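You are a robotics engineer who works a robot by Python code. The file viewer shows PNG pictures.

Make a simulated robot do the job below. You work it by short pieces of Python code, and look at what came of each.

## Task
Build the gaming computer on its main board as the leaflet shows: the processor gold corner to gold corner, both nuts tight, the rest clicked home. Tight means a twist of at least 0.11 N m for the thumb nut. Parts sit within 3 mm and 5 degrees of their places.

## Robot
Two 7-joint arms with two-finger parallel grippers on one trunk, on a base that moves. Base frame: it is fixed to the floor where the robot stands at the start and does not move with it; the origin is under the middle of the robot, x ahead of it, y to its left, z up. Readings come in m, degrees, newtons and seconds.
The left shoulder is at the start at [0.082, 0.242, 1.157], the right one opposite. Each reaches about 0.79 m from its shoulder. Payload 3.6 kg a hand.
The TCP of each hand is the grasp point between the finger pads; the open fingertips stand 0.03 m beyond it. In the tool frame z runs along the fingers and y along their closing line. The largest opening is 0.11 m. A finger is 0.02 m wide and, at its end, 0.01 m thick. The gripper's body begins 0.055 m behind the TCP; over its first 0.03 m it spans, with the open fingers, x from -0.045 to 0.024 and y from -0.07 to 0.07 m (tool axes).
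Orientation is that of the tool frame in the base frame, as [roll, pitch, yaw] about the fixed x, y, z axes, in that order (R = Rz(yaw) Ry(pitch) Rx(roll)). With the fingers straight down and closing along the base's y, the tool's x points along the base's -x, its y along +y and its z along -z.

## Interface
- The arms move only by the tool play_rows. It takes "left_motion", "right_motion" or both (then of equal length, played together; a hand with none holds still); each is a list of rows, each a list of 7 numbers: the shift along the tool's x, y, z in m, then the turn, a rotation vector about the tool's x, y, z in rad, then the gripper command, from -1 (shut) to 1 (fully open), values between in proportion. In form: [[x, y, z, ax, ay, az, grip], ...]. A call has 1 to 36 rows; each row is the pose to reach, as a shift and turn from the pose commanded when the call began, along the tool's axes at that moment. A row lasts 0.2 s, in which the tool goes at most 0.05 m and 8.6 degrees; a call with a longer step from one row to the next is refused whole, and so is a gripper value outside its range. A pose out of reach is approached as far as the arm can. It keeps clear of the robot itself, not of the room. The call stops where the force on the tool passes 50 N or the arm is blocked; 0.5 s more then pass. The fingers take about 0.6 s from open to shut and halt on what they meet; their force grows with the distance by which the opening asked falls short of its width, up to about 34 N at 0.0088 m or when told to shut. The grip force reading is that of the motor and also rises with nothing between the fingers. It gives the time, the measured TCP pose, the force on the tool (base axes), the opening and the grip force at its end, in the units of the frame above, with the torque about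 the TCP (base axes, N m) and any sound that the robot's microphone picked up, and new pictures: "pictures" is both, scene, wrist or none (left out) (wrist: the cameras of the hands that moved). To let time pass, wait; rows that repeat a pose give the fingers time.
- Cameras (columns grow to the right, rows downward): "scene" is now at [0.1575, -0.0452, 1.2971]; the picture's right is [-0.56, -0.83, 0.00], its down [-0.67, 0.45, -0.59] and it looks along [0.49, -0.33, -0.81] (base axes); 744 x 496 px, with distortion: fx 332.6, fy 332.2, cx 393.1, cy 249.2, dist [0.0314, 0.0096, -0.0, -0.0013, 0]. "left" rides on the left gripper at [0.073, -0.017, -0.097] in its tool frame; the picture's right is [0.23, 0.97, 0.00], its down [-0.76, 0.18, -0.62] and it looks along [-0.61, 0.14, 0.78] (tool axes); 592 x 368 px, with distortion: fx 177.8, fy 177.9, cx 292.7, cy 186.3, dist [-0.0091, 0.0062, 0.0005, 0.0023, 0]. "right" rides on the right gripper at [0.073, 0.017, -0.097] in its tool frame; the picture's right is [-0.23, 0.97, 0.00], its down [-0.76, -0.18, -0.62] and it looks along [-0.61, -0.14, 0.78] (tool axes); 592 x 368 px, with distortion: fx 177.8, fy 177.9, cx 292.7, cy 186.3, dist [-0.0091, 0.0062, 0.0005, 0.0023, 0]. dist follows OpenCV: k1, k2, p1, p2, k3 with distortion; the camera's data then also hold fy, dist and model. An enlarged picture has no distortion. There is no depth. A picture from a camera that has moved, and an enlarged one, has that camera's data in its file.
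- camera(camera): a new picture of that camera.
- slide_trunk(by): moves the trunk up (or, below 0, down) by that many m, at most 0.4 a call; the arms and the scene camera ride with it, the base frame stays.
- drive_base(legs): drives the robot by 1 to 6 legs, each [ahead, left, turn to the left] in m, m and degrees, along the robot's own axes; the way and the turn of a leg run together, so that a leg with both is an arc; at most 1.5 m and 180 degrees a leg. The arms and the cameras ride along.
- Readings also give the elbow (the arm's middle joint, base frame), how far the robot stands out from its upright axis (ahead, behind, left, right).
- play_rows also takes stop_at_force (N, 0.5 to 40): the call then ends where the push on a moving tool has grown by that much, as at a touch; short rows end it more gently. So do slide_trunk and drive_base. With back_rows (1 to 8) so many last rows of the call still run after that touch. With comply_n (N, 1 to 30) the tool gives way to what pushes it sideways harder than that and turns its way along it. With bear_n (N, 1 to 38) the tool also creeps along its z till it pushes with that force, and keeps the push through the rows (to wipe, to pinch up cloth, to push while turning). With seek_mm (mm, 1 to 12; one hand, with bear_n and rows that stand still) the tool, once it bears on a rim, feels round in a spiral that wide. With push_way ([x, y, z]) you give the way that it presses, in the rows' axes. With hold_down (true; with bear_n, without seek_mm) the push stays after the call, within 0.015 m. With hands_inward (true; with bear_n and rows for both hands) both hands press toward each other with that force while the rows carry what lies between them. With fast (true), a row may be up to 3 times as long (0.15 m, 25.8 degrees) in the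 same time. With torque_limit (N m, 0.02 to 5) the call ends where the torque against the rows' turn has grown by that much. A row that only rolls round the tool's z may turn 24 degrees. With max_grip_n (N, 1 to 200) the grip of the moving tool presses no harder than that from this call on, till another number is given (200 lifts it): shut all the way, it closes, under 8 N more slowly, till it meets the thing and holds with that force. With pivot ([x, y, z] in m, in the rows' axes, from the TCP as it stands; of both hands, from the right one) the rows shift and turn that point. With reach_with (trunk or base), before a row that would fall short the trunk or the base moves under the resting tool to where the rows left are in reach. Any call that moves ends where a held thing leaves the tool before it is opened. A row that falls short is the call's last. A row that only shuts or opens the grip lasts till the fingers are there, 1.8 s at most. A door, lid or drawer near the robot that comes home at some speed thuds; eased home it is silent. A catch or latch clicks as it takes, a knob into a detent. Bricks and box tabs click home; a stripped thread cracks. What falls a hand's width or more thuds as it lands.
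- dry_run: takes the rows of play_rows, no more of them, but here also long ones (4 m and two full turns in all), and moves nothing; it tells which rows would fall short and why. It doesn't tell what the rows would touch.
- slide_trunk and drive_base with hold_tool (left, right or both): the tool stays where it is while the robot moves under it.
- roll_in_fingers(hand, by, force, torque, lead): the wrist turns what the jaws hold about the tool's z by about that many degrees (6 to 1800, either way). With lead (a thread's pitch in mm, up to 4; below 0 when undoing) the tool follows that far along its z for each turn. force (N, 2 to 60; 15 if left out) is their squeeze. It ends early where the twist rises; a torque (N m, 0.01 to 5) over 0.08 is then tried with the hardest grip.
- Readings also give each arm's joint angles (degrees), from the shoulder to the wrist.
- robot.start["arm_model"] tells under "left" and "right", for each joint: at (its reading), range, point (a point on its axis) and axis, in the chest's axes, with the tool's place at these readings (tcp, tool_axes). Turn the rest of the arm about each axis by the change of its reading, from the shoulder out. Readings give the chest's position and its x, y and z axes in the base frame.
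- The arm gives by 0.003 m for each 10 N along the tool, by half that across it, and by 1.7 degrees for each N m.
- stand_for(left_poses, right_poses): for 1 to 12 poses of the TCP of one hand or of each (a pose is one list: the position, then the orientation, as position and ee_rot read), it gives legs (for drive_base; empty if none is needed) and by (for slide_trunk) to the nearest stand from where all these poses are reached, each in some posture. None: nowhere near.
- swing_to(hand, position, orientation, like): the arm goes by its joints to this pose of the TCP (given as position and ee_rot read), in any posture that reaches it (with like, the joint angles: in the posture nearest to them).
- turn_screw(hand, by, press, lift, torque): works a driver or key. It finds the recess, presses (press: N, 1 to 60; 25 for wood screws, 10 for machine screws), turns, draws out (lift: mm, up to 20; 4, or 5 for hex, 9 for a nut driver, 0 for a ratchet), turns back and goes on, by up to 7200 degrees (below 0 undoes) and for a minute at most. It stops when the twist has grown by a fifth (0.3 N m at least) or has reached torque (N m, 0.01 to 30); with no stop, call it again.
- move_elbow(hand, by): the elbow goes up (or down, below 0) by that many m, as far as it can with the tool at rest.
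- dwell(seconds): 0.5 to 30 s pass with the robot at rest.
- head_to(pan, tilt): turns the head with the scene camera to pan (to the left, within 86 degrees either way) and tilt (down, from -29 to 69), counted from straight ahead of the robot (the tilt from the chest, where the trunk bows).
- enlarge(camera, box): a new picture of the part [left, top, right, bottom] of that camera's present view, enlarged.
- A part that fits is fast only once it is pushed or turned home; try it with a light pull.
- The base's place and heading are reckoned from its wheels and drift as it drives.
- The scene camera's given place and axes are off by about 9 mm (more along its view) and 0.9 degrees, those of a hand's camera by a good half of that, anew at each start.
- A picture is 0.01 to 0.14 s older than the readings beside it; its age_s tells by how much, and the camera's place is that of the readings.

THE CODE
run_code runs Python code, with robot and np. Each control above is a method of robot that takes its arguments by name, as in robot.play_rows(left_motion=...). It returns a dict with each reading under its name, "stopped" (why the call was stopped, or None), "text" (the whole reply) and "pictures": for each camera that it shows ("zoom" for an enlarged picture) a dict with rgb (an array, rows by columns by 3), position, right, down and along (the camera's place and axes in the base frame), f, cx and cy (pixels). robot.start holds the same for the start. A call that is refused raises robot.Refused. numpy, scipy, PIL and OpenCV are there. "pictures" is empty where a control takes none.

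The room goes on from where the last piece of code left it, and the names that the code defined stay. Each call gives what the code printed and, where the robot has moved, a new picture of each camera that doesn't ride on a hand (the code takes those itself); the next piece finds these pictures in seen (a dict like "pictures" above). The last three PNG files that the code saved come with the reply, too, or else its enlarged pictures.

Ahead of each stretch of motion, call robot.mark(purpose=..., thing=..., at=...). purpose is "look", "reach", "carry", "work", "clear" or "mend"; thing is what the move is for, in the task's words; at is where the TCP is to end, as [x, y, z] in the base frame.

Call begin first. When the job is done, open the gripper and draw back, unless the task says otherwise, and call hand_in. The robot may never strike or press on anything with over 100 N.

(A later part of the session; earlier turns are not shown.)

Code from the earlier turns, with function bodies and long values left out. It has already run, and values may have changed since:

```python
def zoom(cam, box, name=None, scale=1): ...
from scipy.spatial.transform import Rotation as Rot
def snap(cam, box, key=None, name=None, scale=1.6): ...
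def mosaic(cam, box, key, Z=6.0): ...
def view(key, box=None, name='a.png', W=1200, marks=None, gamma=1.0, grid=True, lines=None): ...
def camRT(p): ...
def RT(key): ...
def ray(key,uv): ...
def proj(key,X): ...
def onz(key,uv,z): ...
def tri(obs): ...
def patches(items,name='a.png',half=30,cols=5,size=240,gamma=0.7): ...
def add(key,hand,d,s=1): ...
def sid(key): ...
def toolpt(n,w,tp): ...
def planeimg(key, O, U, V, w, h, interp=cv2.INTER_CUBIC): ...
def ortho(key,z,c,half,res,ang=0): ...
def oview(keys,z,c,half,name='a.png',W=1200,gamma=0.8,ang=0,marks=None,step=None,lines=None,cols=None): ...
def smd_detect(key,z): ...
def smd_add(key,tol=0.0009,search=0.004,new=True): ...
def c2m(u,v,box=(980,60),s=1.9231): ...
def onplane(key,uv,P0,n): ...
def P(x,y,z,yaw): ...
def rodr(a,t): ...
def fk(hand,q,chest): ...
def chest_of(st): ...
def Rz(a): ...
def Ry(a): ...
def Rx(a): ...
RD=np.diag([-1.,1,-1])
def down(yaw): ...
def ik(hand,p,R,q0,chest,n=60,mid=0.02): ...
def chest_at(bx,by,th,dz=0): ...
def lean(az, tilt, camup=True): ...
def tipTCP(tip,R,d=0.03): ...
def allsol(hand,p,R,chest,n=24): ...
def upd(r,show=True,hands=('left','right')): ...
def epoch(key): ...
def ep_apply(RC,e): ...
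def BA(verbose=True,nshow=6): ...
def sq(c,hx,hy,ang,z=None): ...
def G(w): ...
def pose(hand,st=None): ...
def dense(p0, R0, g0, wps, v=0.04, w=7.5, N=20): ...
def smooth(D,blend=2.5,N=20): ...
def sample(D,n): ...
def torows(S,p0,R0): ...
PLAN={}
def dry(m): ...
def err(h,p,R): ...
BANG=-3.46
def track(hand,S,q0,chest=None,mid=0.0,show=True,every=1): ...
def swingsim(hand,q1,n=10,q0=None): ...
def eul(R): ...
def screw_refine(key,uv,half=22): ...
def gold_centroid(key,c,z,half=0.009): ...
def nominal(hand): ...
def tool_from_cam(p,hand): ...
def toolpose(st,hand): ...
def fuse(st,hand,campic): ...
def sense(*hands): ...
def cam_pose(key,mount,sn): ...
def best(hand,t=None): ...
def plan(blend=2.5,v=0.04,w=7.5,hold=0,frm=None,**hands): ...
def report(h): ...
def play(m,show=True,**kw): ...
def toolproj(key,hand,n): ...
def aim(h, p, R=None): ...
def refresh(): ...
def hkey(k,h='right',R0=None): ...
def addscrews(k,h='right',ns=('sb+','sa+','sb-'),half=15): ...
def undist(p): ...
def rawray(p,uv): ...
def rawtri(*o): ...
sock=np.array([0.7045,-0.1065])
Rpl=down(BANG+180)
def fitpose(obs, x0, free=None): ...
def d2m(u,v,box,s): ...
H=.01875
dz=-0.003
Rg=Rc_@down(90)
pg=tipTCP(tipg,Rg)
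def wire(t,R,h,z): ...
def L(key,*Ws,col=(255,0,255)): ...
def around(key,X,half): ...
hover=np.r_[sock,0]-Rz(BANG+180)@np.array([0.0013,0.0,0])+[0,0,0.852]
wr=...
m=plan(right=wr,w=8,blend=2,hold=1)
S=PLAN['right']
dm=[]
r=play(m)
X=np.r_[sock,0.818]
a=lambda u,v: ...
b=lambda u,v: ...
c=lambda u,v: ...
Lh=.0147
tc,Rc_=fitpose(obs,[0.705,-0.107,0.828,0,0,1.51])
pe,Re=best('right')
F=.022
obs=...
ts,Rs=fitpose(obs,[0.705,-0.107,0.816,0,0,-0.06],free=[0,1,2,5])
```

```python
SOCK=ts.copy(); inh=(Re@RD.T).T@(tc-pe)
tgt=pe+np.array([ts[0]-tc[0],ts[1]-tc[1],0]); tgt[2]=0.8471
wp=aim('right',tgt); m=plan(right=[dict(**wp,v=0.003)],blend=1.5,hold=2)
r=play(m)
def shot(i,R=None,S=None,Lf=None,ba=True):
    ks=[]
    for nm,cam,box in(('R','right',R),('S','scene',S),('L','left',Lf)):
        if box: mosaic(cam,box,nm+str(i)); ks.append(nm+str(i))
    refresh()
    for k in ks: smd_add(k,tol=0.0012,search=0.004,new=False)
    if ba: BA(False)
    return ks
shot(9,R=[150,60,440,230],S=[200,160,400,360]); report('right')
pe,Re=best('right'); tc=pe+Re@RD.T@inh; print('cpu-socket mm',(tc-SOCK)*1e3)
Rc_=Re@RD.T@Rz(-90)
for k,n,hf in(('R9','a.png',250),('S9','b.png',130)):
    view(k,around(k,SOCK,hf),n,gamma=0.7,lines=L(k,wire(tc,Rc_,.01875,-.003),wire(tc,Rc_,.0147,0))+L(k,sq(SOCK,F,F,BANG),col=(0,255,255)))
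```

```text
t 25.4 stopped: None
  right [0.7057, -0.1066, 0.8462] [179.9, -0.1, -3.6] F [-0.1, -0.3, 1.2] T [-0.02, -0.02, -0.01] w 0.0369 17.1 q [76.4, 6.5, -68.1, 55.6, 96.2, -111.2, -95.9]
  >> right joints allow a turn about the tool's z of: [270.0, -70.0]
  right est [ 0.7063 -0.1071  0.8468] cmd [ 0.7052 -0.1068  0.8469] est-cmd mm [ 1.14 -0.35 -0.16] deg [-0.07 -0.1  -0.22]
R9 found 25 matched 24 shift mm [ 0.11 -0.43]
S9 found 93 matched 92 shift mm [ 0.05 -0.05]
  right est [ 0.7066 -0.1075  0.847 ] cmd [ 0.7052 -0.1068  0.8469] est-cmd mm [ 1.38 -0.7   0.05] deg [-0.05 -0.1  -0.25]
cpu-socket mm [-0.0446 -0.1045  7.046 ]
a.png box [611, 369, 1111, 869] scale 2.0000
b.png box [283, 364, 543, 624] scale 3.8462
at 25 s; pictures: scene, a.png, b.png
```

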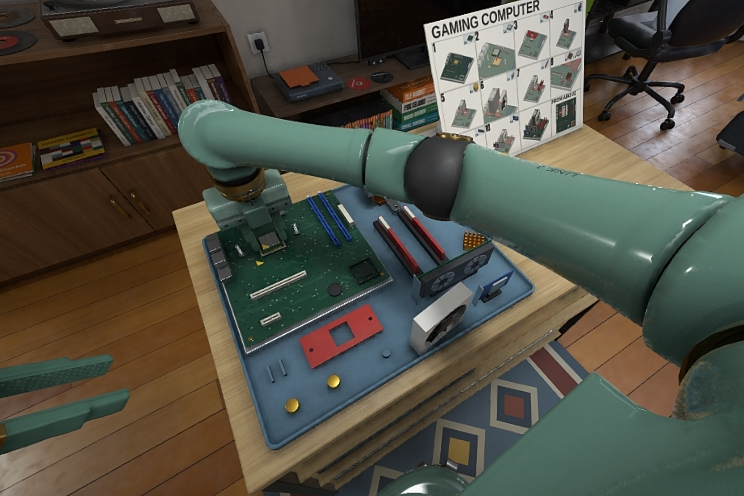

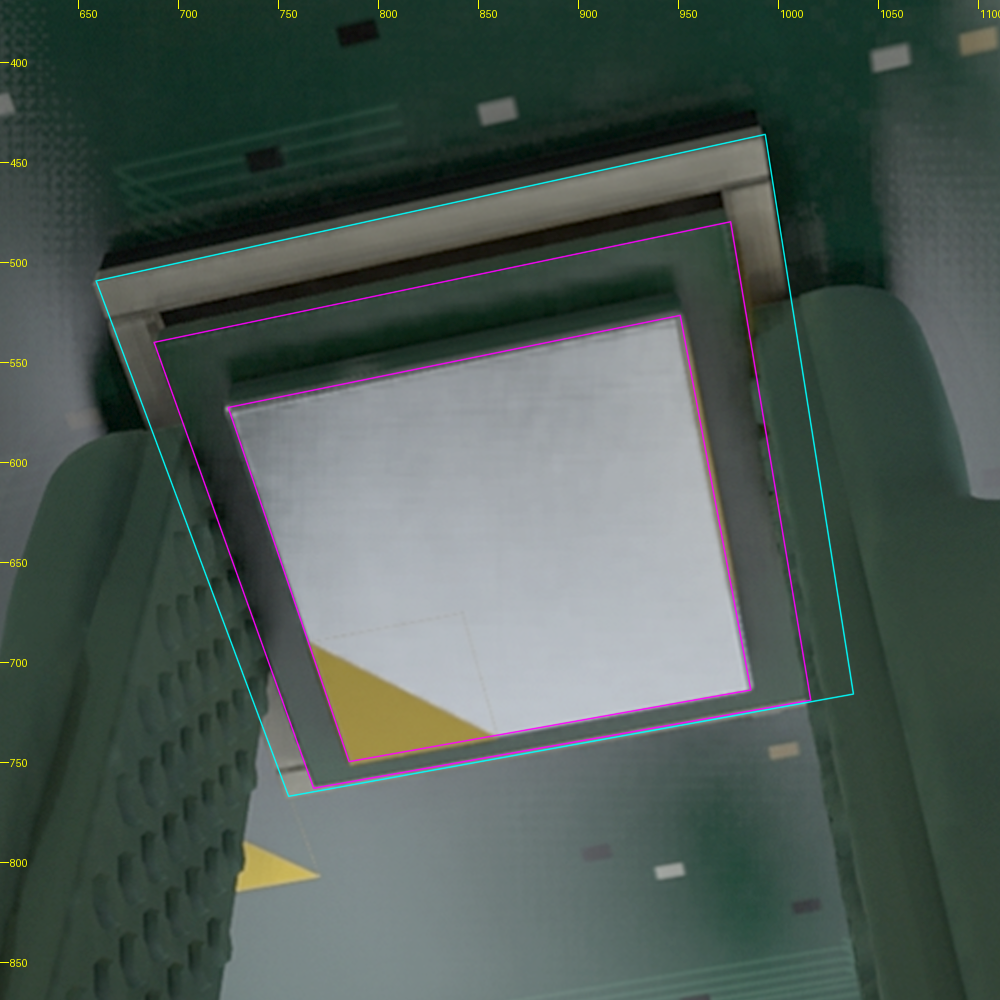

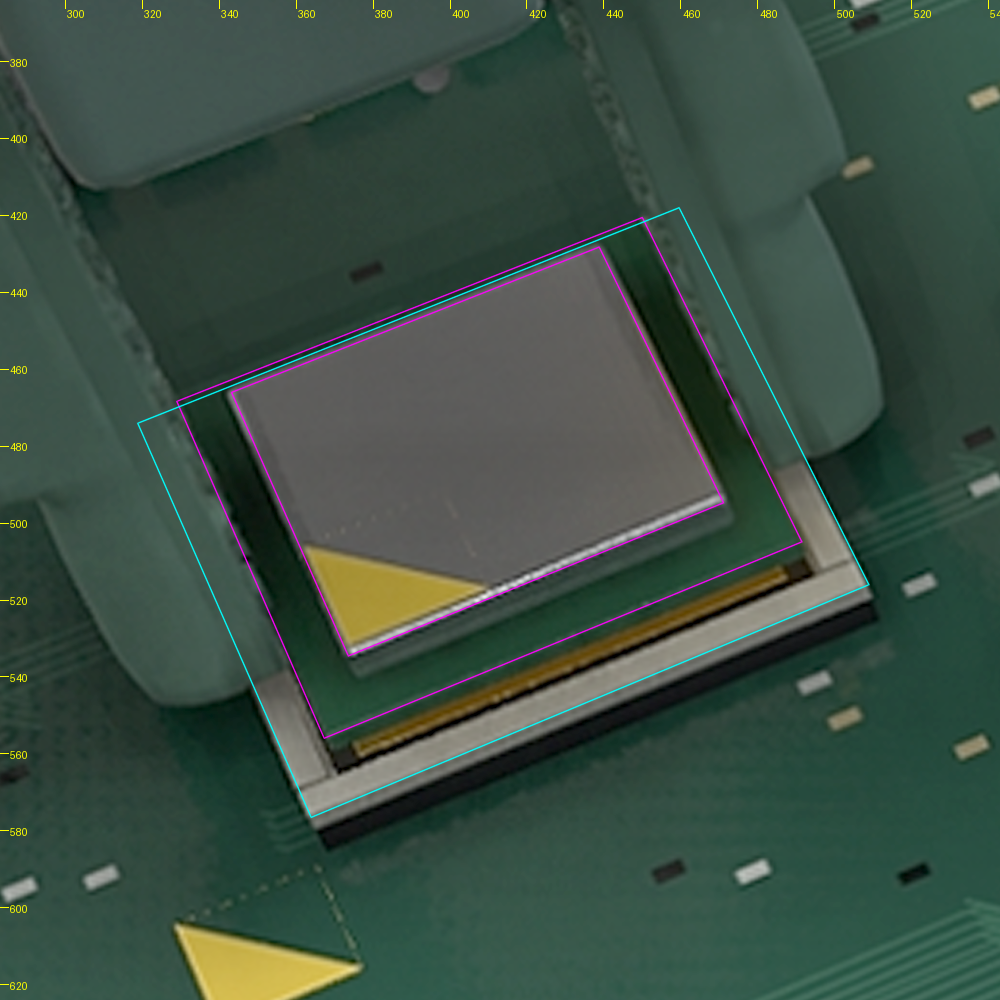

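```python
robot.mark(purpose='clear',thing='processor',at=[0.706,-0.107,0.847])
m=plan(right=[dict(g=G(0.044),n=1)],blend=0.05,hold=2)
r=play(m)
shot(10,R=[150,60,440,230],S=[200,160,400,360],Lf=[270,90,400,185]); report('right')
tc=np.r_[SOCK[:2],0.8198]; Rc_=Rz(BANG+90)
for k,n,hf in(('R10','a.png',250),('S10','b.png',130),('L10','c.png',120)):
    view(k,around(k,SOCK,hf),n,gamma=0.7,lines=L(k,wire(tc,Rc_,.0147,0)))
```

```text
t 26.6 stopped: None
  right [0.7069, -0.1085, 0.8473] [179.9, 0.0, -3.6] F [1.1, -0.2, 0.3] T [0.02, 0.01, -0.04] w 0.0435 0.0 q [76.4, 6.6, -68.0, 55.8, 96.3, -111.4, -95.9]
  >> right joints allow a turn about the tool's z of: [270.0, -70.0]
  right est [ 0.707  -0.1091  0.8471] cmd [ 0.7052 -0.1068  0.8469] est-cmd mm [ 1.78 -2.29  0.12] deg [-0.03 -0.02 -0.24]
R10 found 23 matched 21 shift mm [-0.76  0.54]
S10 found 92 matched 91 shift mm [0.01 0.07]
L10 found 43 matched 42 shift mm [-0.57  1.37]
  right est [ 0.7063 -0.1086  0.847 ] cmd [ 0.7052 -0.1068  0.8469] est-cmd mm [ 1.08 -1.84  0.07] deg [-0.02 -0.   -0.25]
a.png box [602, 369, 1102, 869] scale 2.0000
b.png box [282, 365, 542, 625] scale 3.8462
c.png box [368, 234, 608, 474] scale 4.1667
at 27 s; pictures: scene, a.png, b.png, c.png
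```

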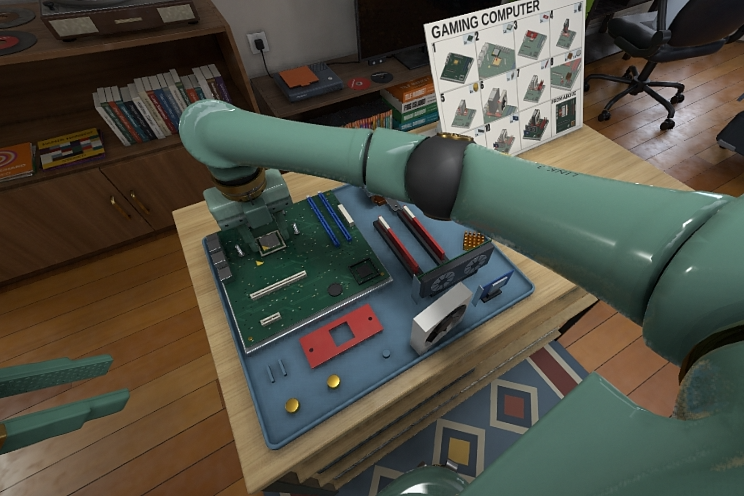

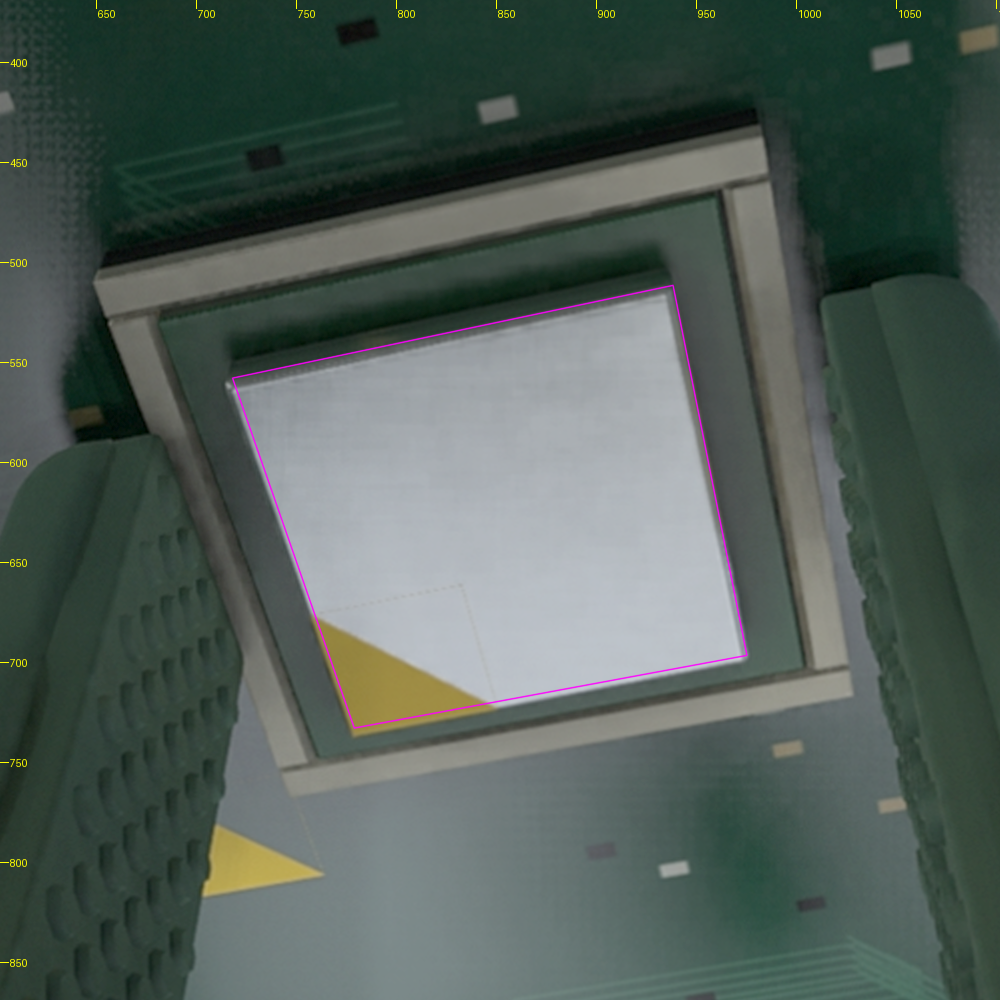

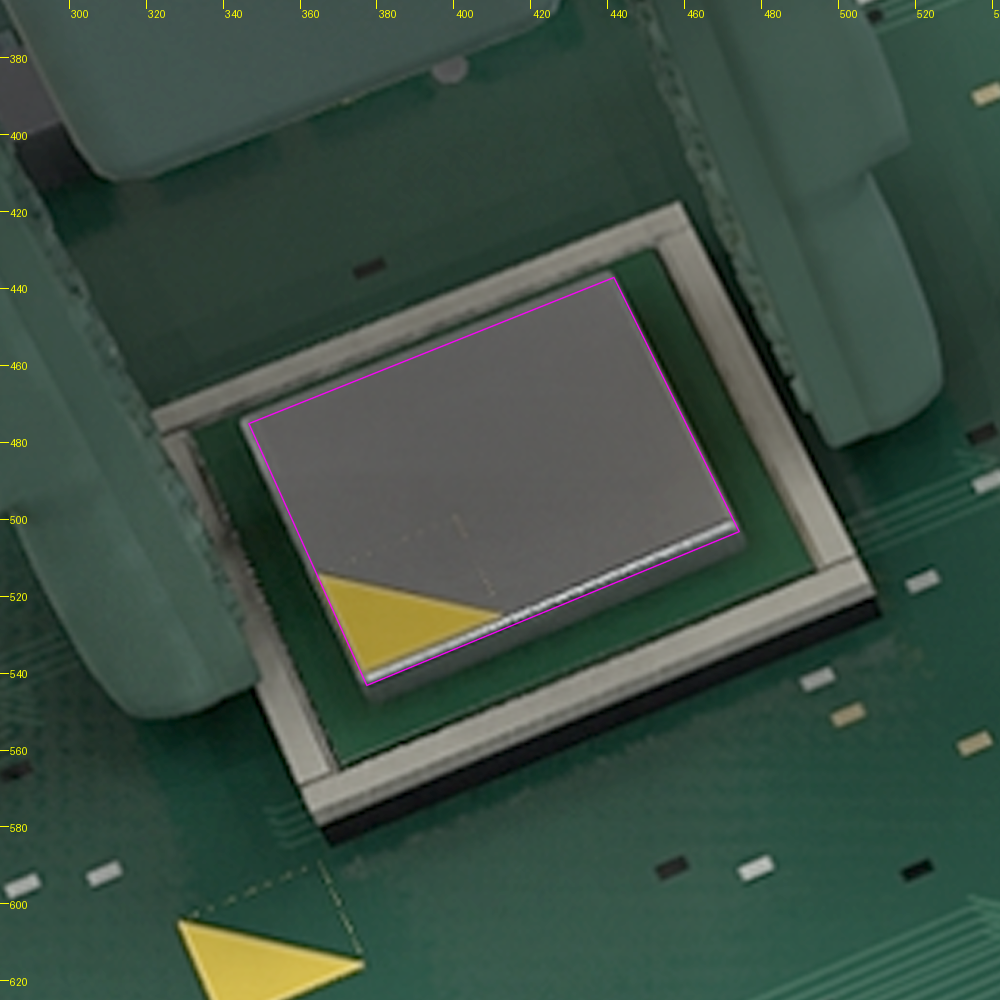

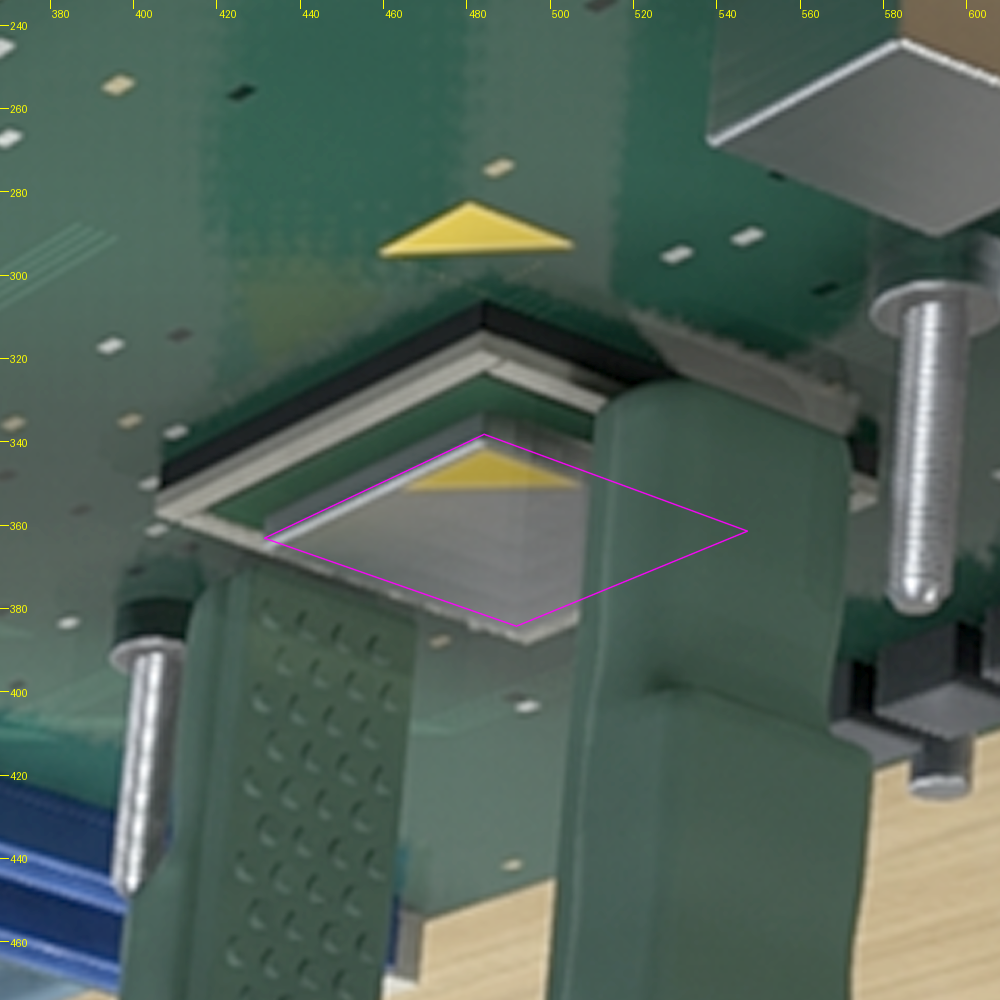

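```python
robot.mark(purpose='work',thing='processor',at=[0.705,-0.107,0.849])
c0=np.array([0.7043,-0.1064,0.847])
m=plan(right=[dict(p=c0+[0,0,0.008],v=0.006),dict(g=G(0.012),n=2.5),dict(n=0.7),dict(p=c0+[0,0,0.0035],v=0.003),dict(p=c0+[0,0,-0.0003],v=0.0015)],blend=1,hold=2)
r=play(m)
shot(11,S=[200,160,400,360],Lf=[270,90,400,185],ba=True)
tc=np.r_[SOCK[:2],0.8198]
for k,n,hf in(('S11','b.png',130),('L11','c.png',120)):
    view(k,around(k,SOCK,hf),n,gamma=0.7,lines=L(k,wire(tc,Rc_,.0147,0)))
```

```text
t 30.3 stopped: None
  right [0.7048, -0.1085, 0.8516] [-179.9, 0.0, -3.6] F [-2.4, -1.0, 7.9] T [-0.01, 0.09, 0.02] w 0.0118 0.5 q [76.5, 6.8, -67.8, 56.4, 96.8, -112.0, -95.3]
  >> right joints allow a turn about the tool's z of: [270.0, -70.0]
  right est [ 0.7051 -0.1084  0.851 ] cmd [ 0.7043 -0.1064  0.8467] est-cmd mm [ 0.77 -1.97  4.31] deg [ 0.07 -0.   -0.26]
S11 found 97 matched 96 shift mm [ 0.11 -0.01]
L11 found 43 matched 42 shift mm [-1.24  0.31]
b.png box [282, 365, 542, 625] scale 3.8462
c.png box [369, 234, 609, 474] scale 4.1667
at 30 s; pictures: scene, b.png, c.png
```

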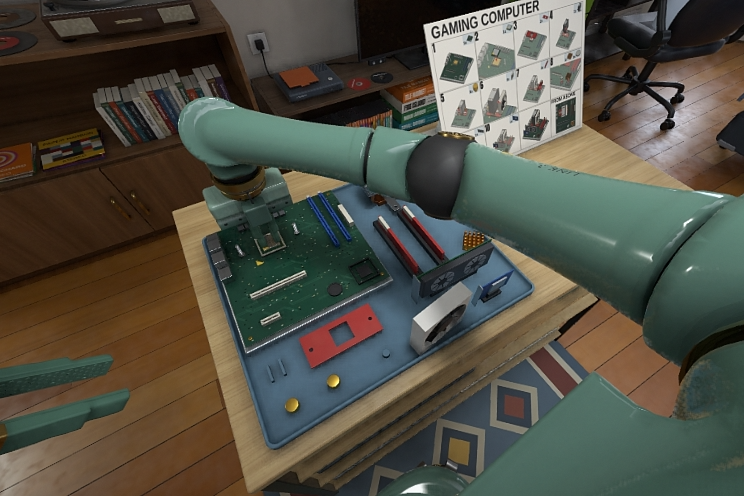

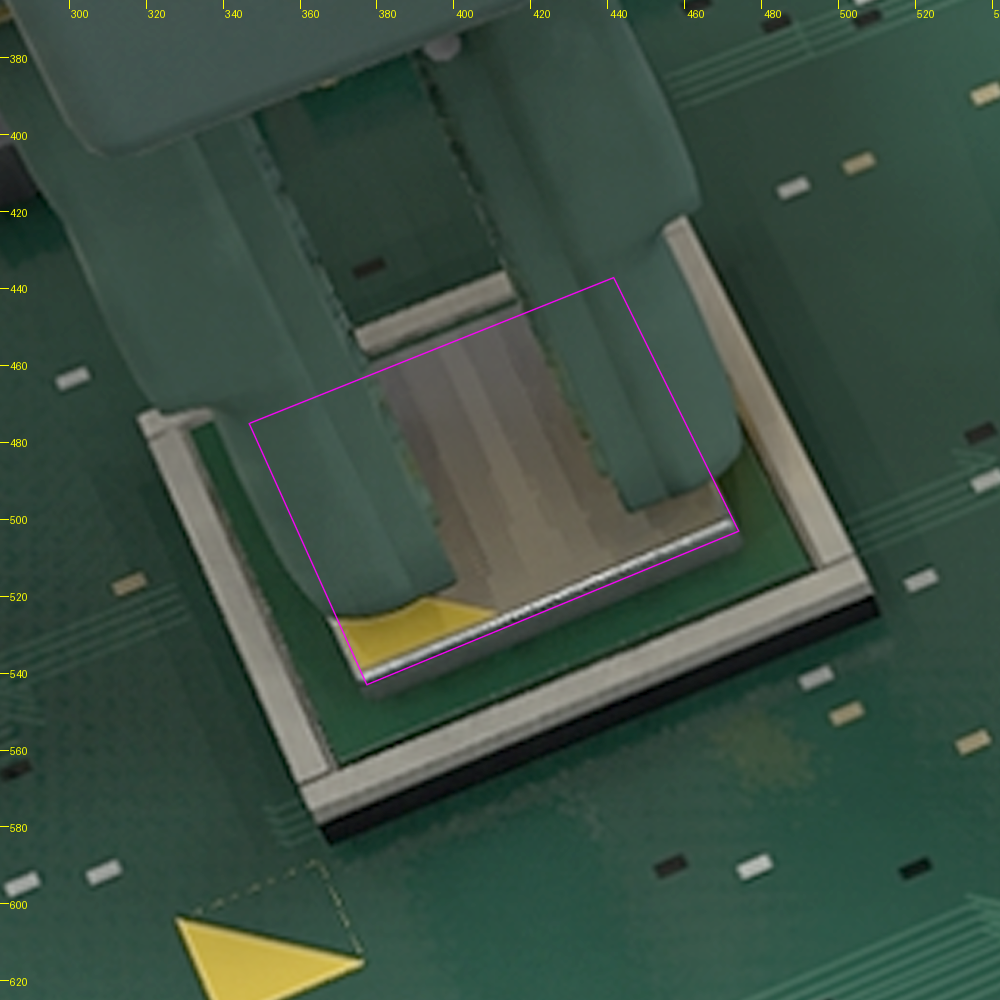

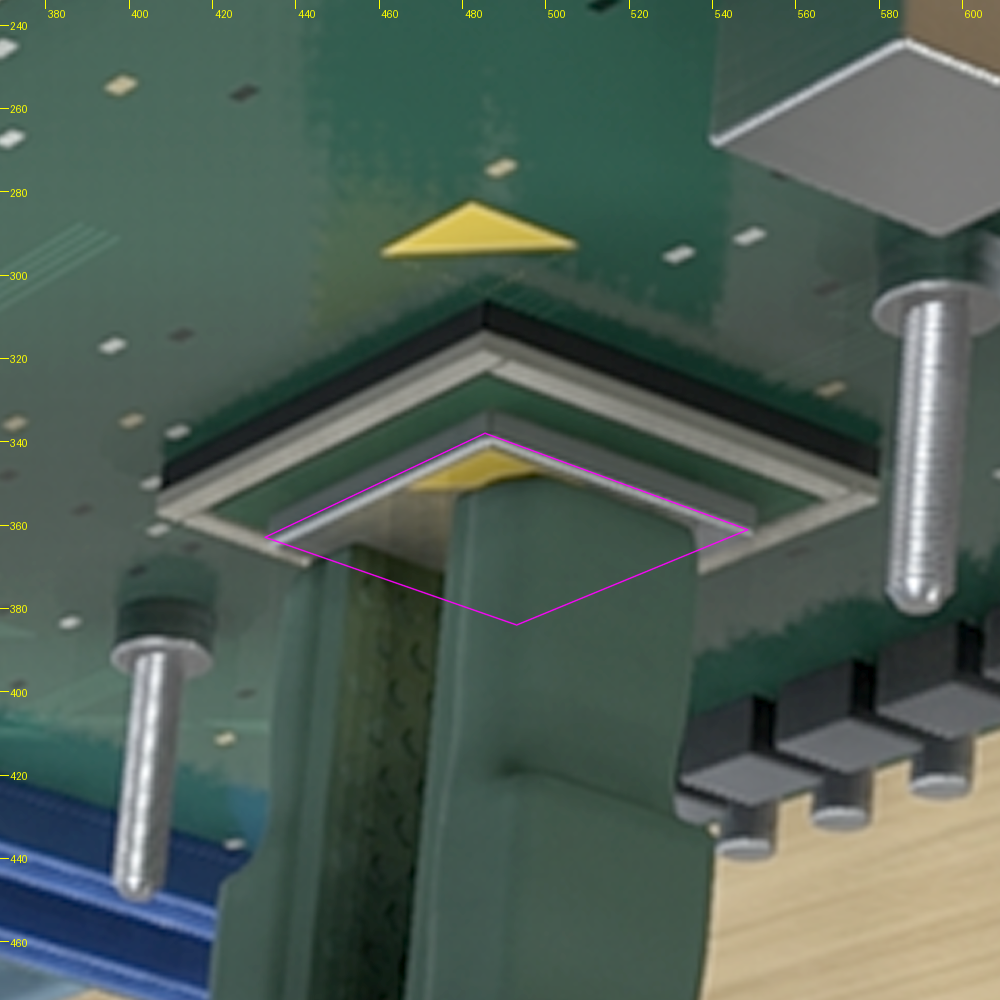

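```python
b1=oview(['S1','L2','R1','R5'],0.7995,(0.49,-0.131),(0.035,0.07),'a.png',W=1600,cols=2)
b2=oview(['L2','S5','R5','L8'],0.8168,SOCK,(0.02,0.065),'b.png',W=1600,cols=2,ang=BANG,marks=[SOCK+Rz(BANG)@np.array([0,s*0.05,0]) for s in(1,-1)])
view('L5',[150,250,620,800],'c.png',gamma=0.6)
```

```text
a.png mm/px 0.1750 cell 800 400 centre [ 0.49  -0.131]
b.png mm/px 0.1625 cell 800 246 centre [ 0.7054 -0.1073]
c.png box [150, 250, 620, 800] scale 1.8182
at 30 s; pictures: a.png, b.png, c.png
```

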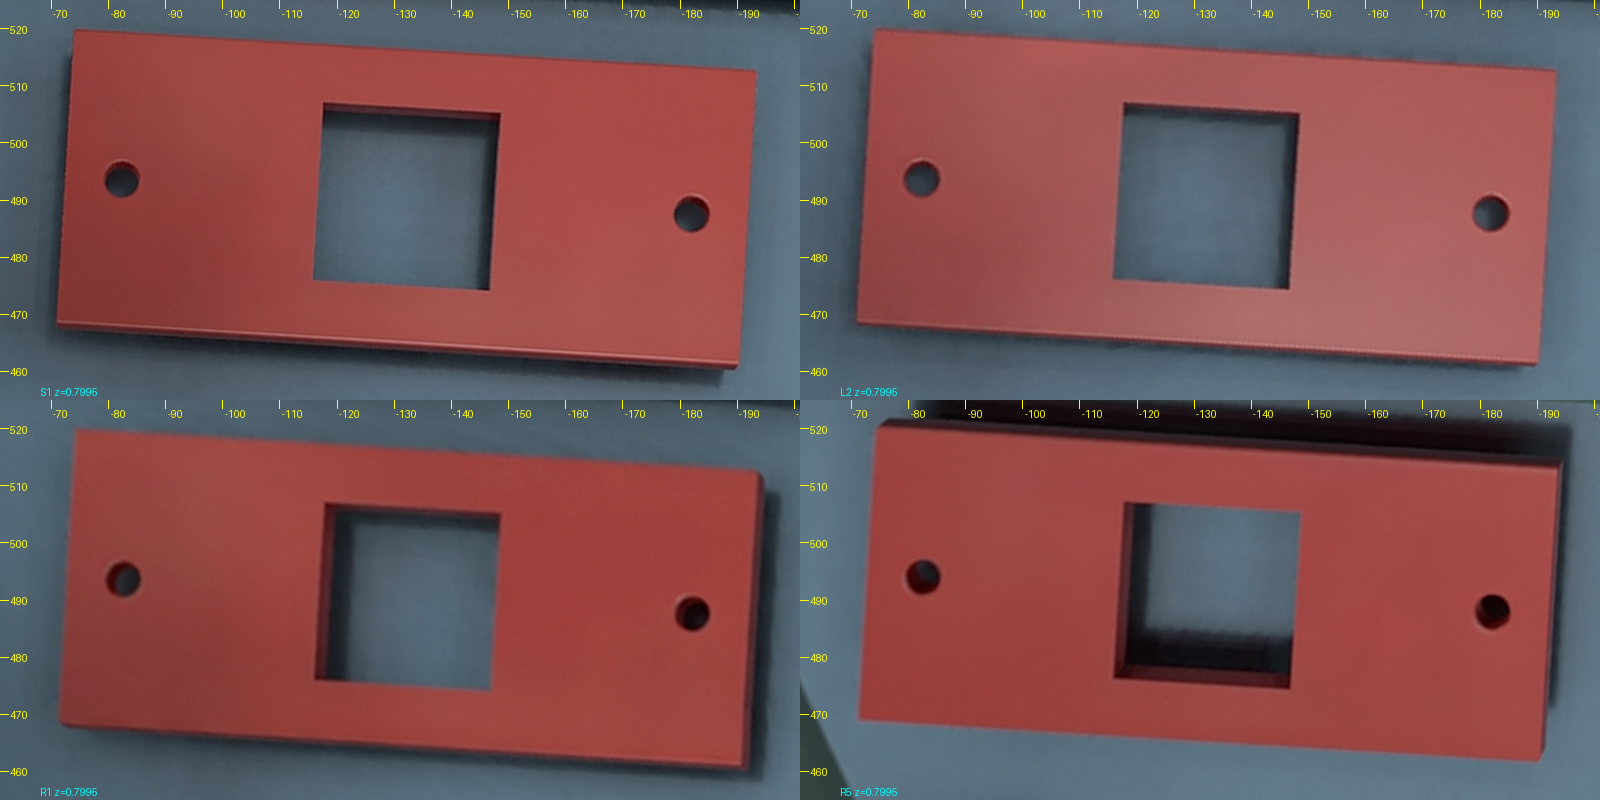

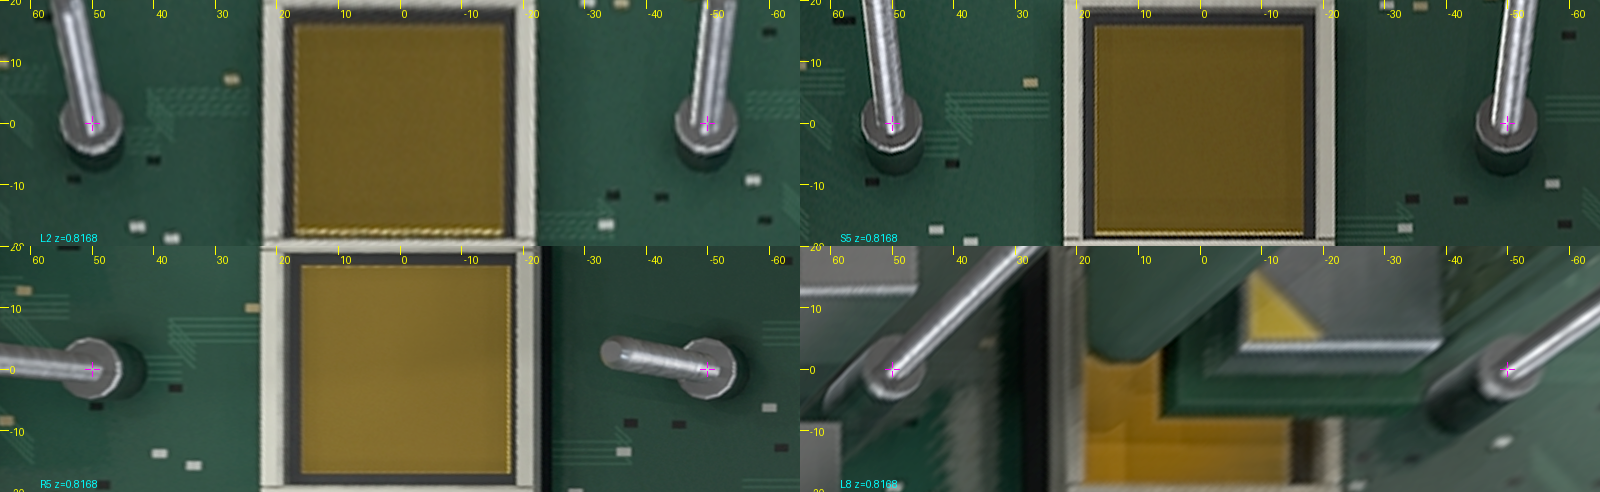

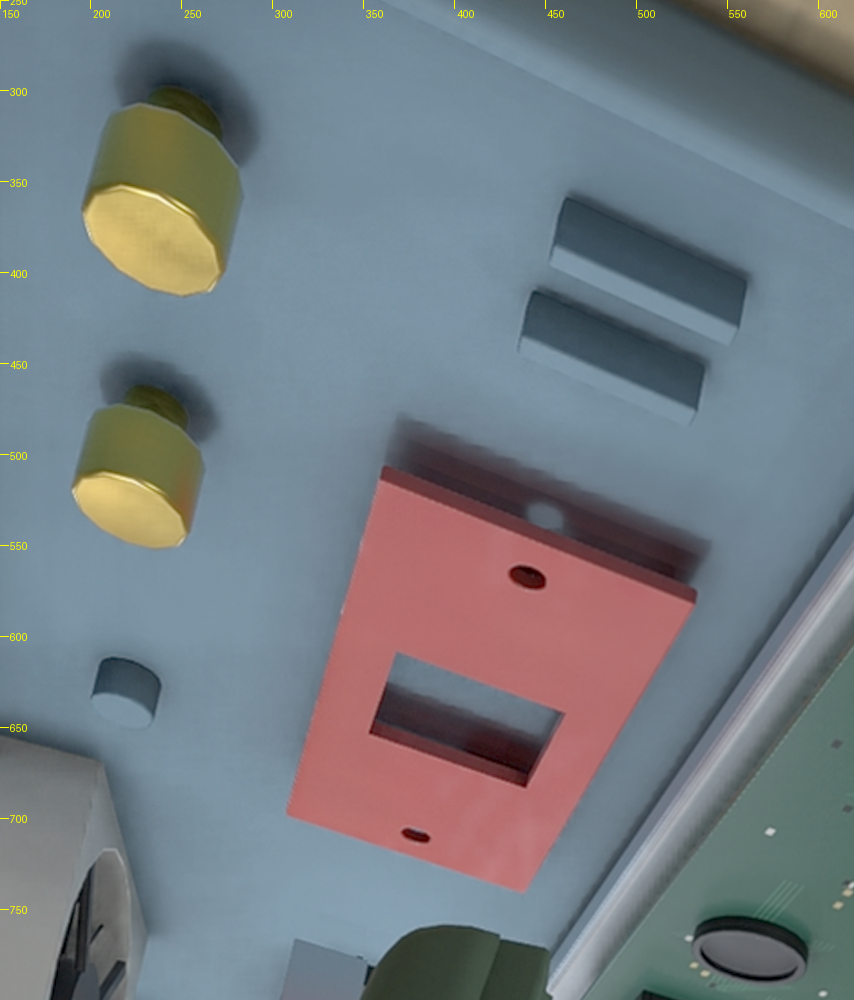

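```python
b1=oview(['L2','R5','S1'],0.8,(0.525,-0.132),(0.02,0.04),'a.png',W=1500,cols=1,ang=BANG,step=2)
for k in('L2','R5','S1'): print(k,RT(k)[1])
```

```text
a.png mm/px 0.1200 cell 667 333 centre [ 0.525 -0.132]
L2 [ 0.3896 -0.1022  1.2231]
R5 [ 0.674  -0.2727  1.0347]
S1 [ 0.2809 -0.08    1.2936]
at 30 s; pictures: a.png
```

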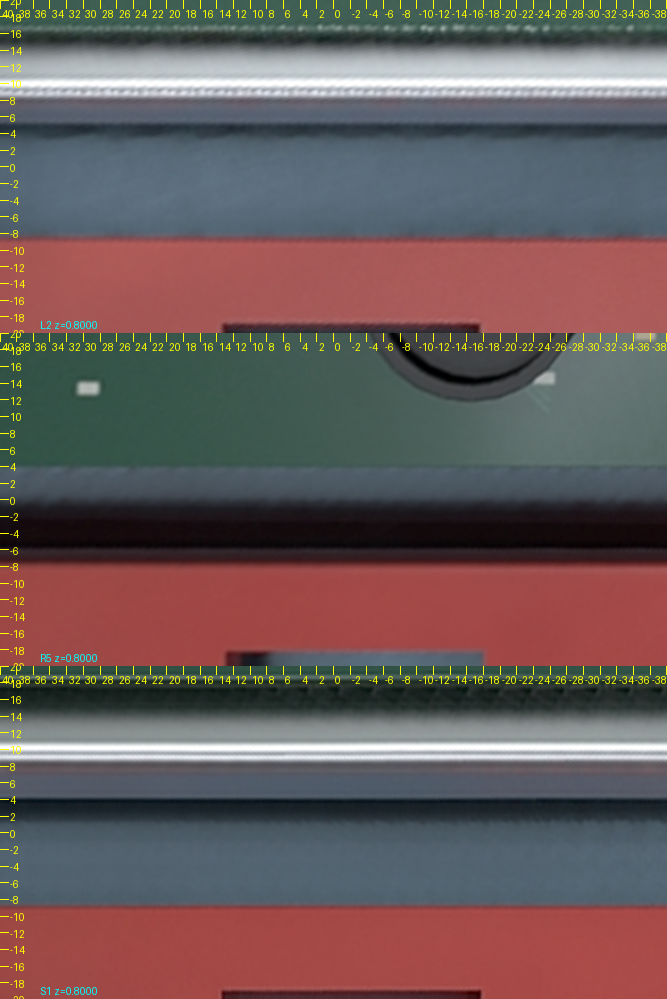

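```python
plate=np.array([0.4908,-0.1322,0.7993]); R90=down(BANG+90)
robot.mark(purpose='reach',thing='red plate',at=[0.491,-0.132,0.823])
m=plan(right=[dict(p=[0.702,-0.107,0.885],v=0.025),dict(p=[0.53,-0.128,0.895],R=down(BANG+100),g=G(0.057)),dict(p=[plate[0],plate[1],0.868],R=R90,v=0.025),dict(p=[plate[0],plate[1],0.838],v=0.015)],w=8)
dry(m)
r=play(m)
shot(12,R=[130,40,480,230],S=[200,160,420,400]); report('right')
view('R12',name='a.png',W=1400,gamma=0.7,lines=L('R12',sq(plate,.026,.06,BANG)))
```

```text
rows 18 | every row is in reach
t 34.2 stopped: None
  right [0.489, -0.1328, 0.837] [-179.7, -0.2, -93.7] F [0.5, 0.2, 0.0] T [0.03, 0.01, -0.02] w 0.057 0.1 q [75.1, 31.0, -89.2, 117.9, 100.2, -108.8, 35.6]
  >> right joints allow a turn about the tool's z of: [140.0, -210.0]
  right est [ 0.4891 -0.1325  0.8372] cmd [ 0.4908 -0.1322  0.838 ] est-cmd mm [-1.74 -0.27 -0.83] deg [-0.18 -0.25 -0.23]
R12 found 19 matched 19 shift mm [0.16 0.37]
S12 found 37 matched 37 shift mm [0.04 0.01]
  right est [ 0.4894 -0.1321  0.8371] cmd [ 0.4908 -0.1322  0.838 ] est-cmd mm [-1.43  0.07 -0.93] deg [-0.18 -0.23 -0.21]
a.png box [0, 0, 2104, 1157] scale 0.6654
at 34 s; pictures: scene, a.png
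```

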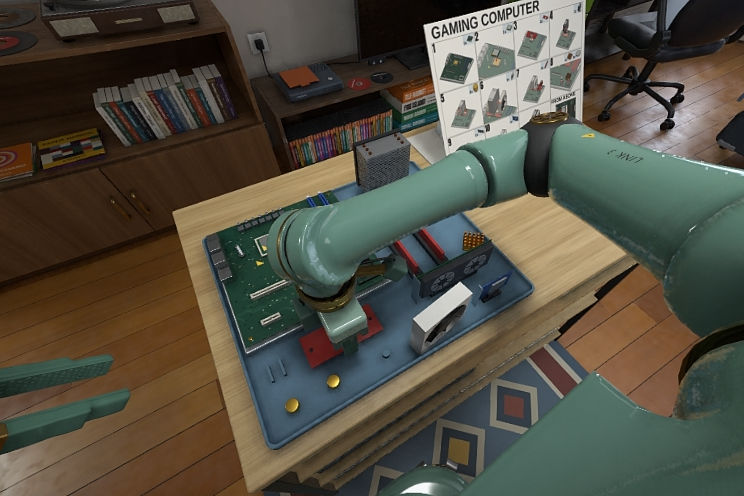

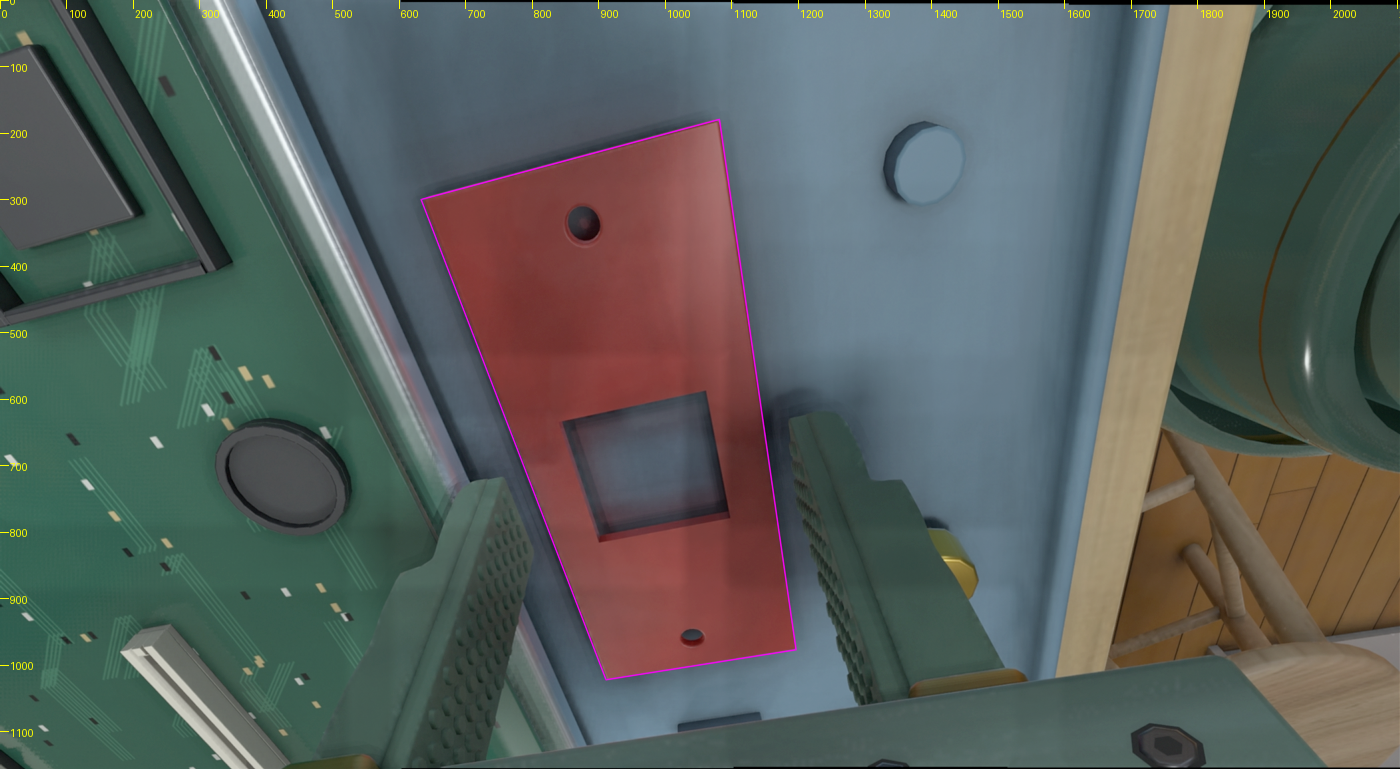

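```python
wp=aim('right',[plate[0]-0.0002,plate[1],0.8230],R90)
m=plan(right=[dict(p=wp['p']+[0,0,0.007],R=wp['R'],v=0.006),dict(p=wp['p'],v=0.005)],blend=1.5,hold=1)
r=play(m)
if np.linalg.norm(r['right_contact_force'])<4:
    r=play(plan(right=[dict(g=-1,n=1)],blend=0.05,hold=1),max_grip_n=22)
shot(13,R=[130,40,480,230]); report('right')
view('R13',[400,100,1500,1150],name='a.png',W=1400,gamma=0.7,lines=L('R13',sq(plate,.026,.06,BANG)))
```

```text
t 35.5 stopped: None
  right [0.4924, -0.1327, 0.8239] [179.7, 0.1, -93.8] F [-1.0, 0.1, 0.1] T [-0.01, 0.02, 0.01] w 0.0572 0.1 q [73.2, 30.9, -89.0, 115.8, 98.2, -107.3, 32.9]
  >> right joints allow a turn about the tool's z of: [140.0, -210.0]
  right est [ 0.4921 -0.1325  0.8234] cmd [ 0.492  -0.1323  0.8239] est-cmd mm [ 0.1  -0.21 -0.52] deg [-0.03  0.08 -0.45]
t 36.3 stopped: None
  right [0.4924, -0.1329, 0.8243] [179.7, 0.0, -93.8] F [-0.2, -1.0, 0.0] T [0.01, -0.02, -0.01] w 0.051 20.2 q [73.2, 31.0, -89.0, 115.9, 98.3, -107.3, 32.9]
  >> right joints allow a turn about the tool's z of: [140.0, -210.0]
  right est [ 0.4922 -0.1328  0.8238] cmd [ 0.492  -0.1323  0.8239] est-cmd mm [ 0.12 -0.49 -0.08] deg [-0.08  0.11 -0.45]
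R13 found 16 matched 15 shift mm [1.21 0.25]
  right est [ 0.4927 -0.1328  0.8243] cmd [ 0.492  -0.1323  0.8239] est-cmd mm [ 0.71 -0.56  0.36] deg [-0.09  0.09 -0.42]
a.png box [400, 100, 1500, 1150] scale 0.9524
at 36 s; pictures: scene, a.png
```

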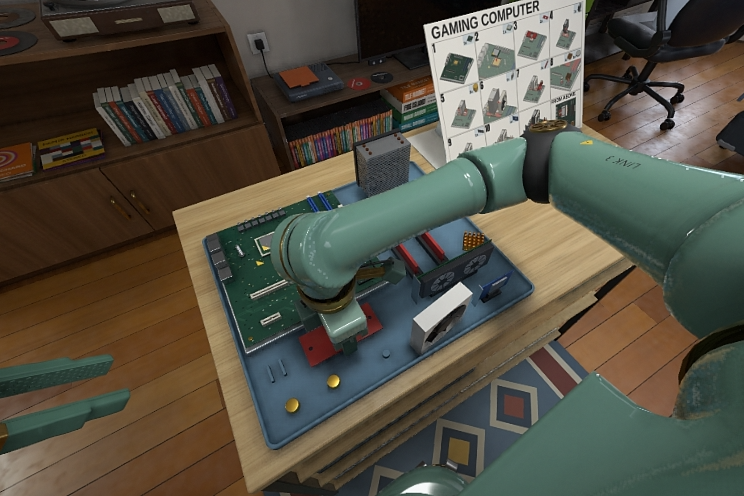

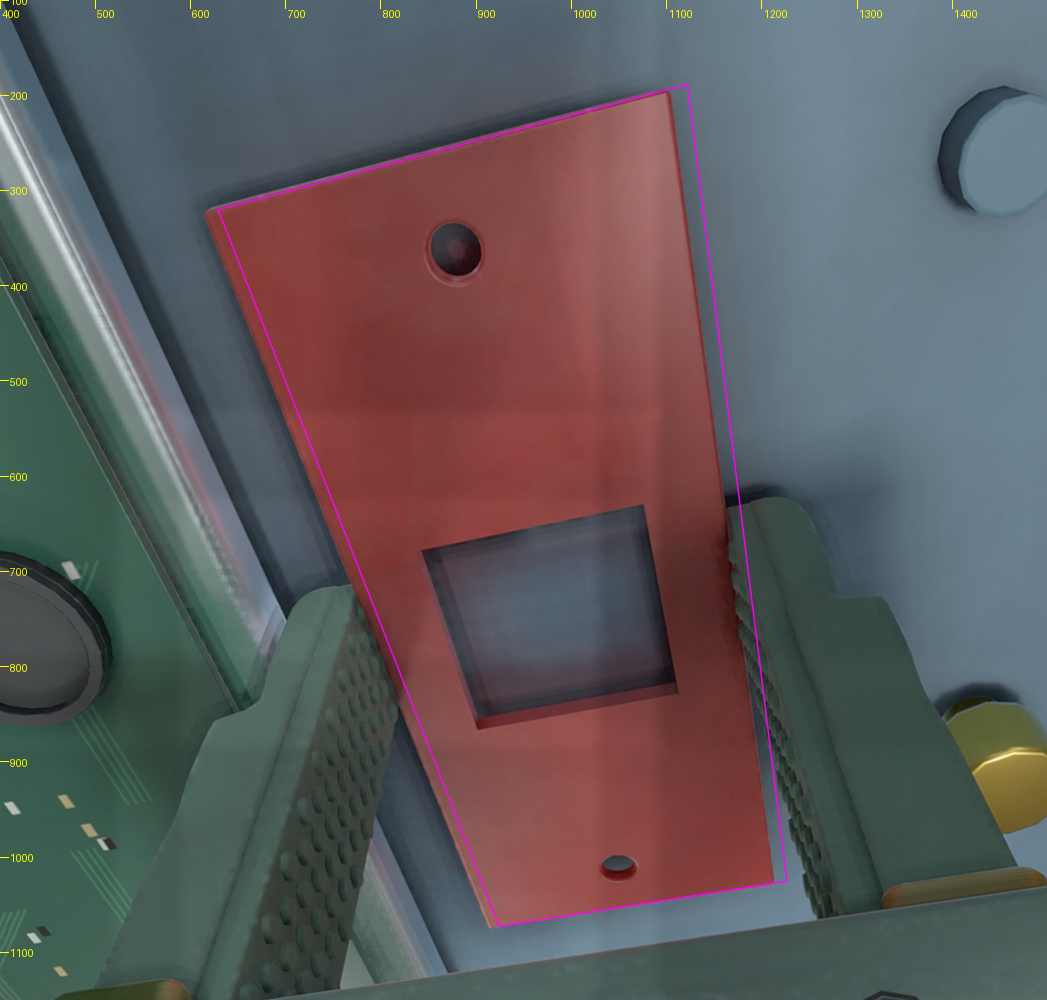

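```python
STUD={s:SOCK+Rz(BANG)@np.array([0,s*0.05,0]) for s in(1,-1)}
def onvert(key,uv,P):
    C,d=ray(key,uv); h=np.r_[d[:2],0]; return onplane(key,uv,P,h)
print(onvert('L8',c(793,566),STUD[1]),onvert('L8',c(242,771),STUD[-1]),onvert('S8',b(876,190),STUD[-1]))
hkey('R13'); a=lambda u,v:d2m(u,v,(400,100),0.9524)
obs=[('R13@',(.0156,.0156,0),a(678,693)),('R13@',(.0156,-.0156,0),a(477,729)),('R13@',(-.0156,-.0156,0),a(421,550)),('R13@',(-.0156,.0156,0),a(643,505)),('R13@',(-.05,0,0),a(455,252)),('R13@',(.05,0,0),a(618,868))]
tp_,Rp_=fitpose(obs,[0,0,-0.025,0,0,0]); print(tp_,np.round(eul(Rp_),2))
hov=SOCK-(R90@RD.T)@np.r_[tp_[:2],0]; hov[2]=0.8765
robot.mark(purpose='carry',thing='red plate',at=[float(hov[0]),float(hov[1]),0.845])
m=plan(right=[dict(p=[0.491,-0.132,0.85],v=0.015),dict(p=[0.53,-0.127,0.885],v=0.03),dict(p=[hov[0]-0.012,hov[1],0.886],R=R90,v=0.035),dict(p=hov,v=0.007)],hold=1)
r=play(m)
shot(14,R=[130,40,480,230],S=[200,160,400,360],Lf=[270,90,400,185]); report('right')
X=np.r_[SOCK[:2],0.84]
view('R14',[400,100,1500,1150],name='a.png',W=1400,gamma=0.7); view('S14',around('S14',X,260),'b.png',gamma=0.7); view('L14',around('L14',X,170),'c.png',gamma=0.7)
```

```text
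[ 0.7085 -0.0573  0.8419] [ 0.7024 -0.1572  0.8418] [ 0.7024 -0.1573  0.8418]
res px [ 0.7  0.5  1.1 -0.8 -4.3 -0.7  0.7 -1.5  1.5  1.8  0.3  0.5]
[ 0.0007 -0.0001 -0.0252] [ 0.62 -0.28  0.03]
t 39.2 stopped: None
  right [0.7079, -0.1082, 0.8763] [-179.7, 0.0, -93.6] F [-0.3, 0.1, -0.5] T [0.02, -0.01, -0.02] w 0.051 19.5 q [83.7, 9.0, -78.1, 58.1, 106.1, -108.1, -4.3]
  >> right joints allow a turn about the tool's z of: [180.0, -170.0]
  right est [ 0.7076 -0.1081  0.8763] cmd [ 0.7053 -0.108   0.8765] est-cmd mm [ 2.27 -0.07 -0.2 ] deg [ 0.12 -0.2  -0.08]
R14 found 36 matched 34 shift mm [-0.38 -0.16]
S14 found 86 matched 85 shift mm [ 0.02 -0.02]
L14 found 42 matched 41 shift mm [ 0.87 -3.08]
  right est [ 0.7073 -0.1083  0.876 ] cmd [ 0.7053 -0.108   0.8765] est-cmd mm [ 1.98 -0.26 -0.46] deg [ 0.15 -0.16 -0.16]
a.png box [400, 100, 1500, 1150] scale 0.9524
b.png box [131, 186, 651, 706] scale 1.9231
c.png box [312, 243, 652, 583] scale 2.9412
at 39 s; pictures: scene, a.png, b.png, c.png
```

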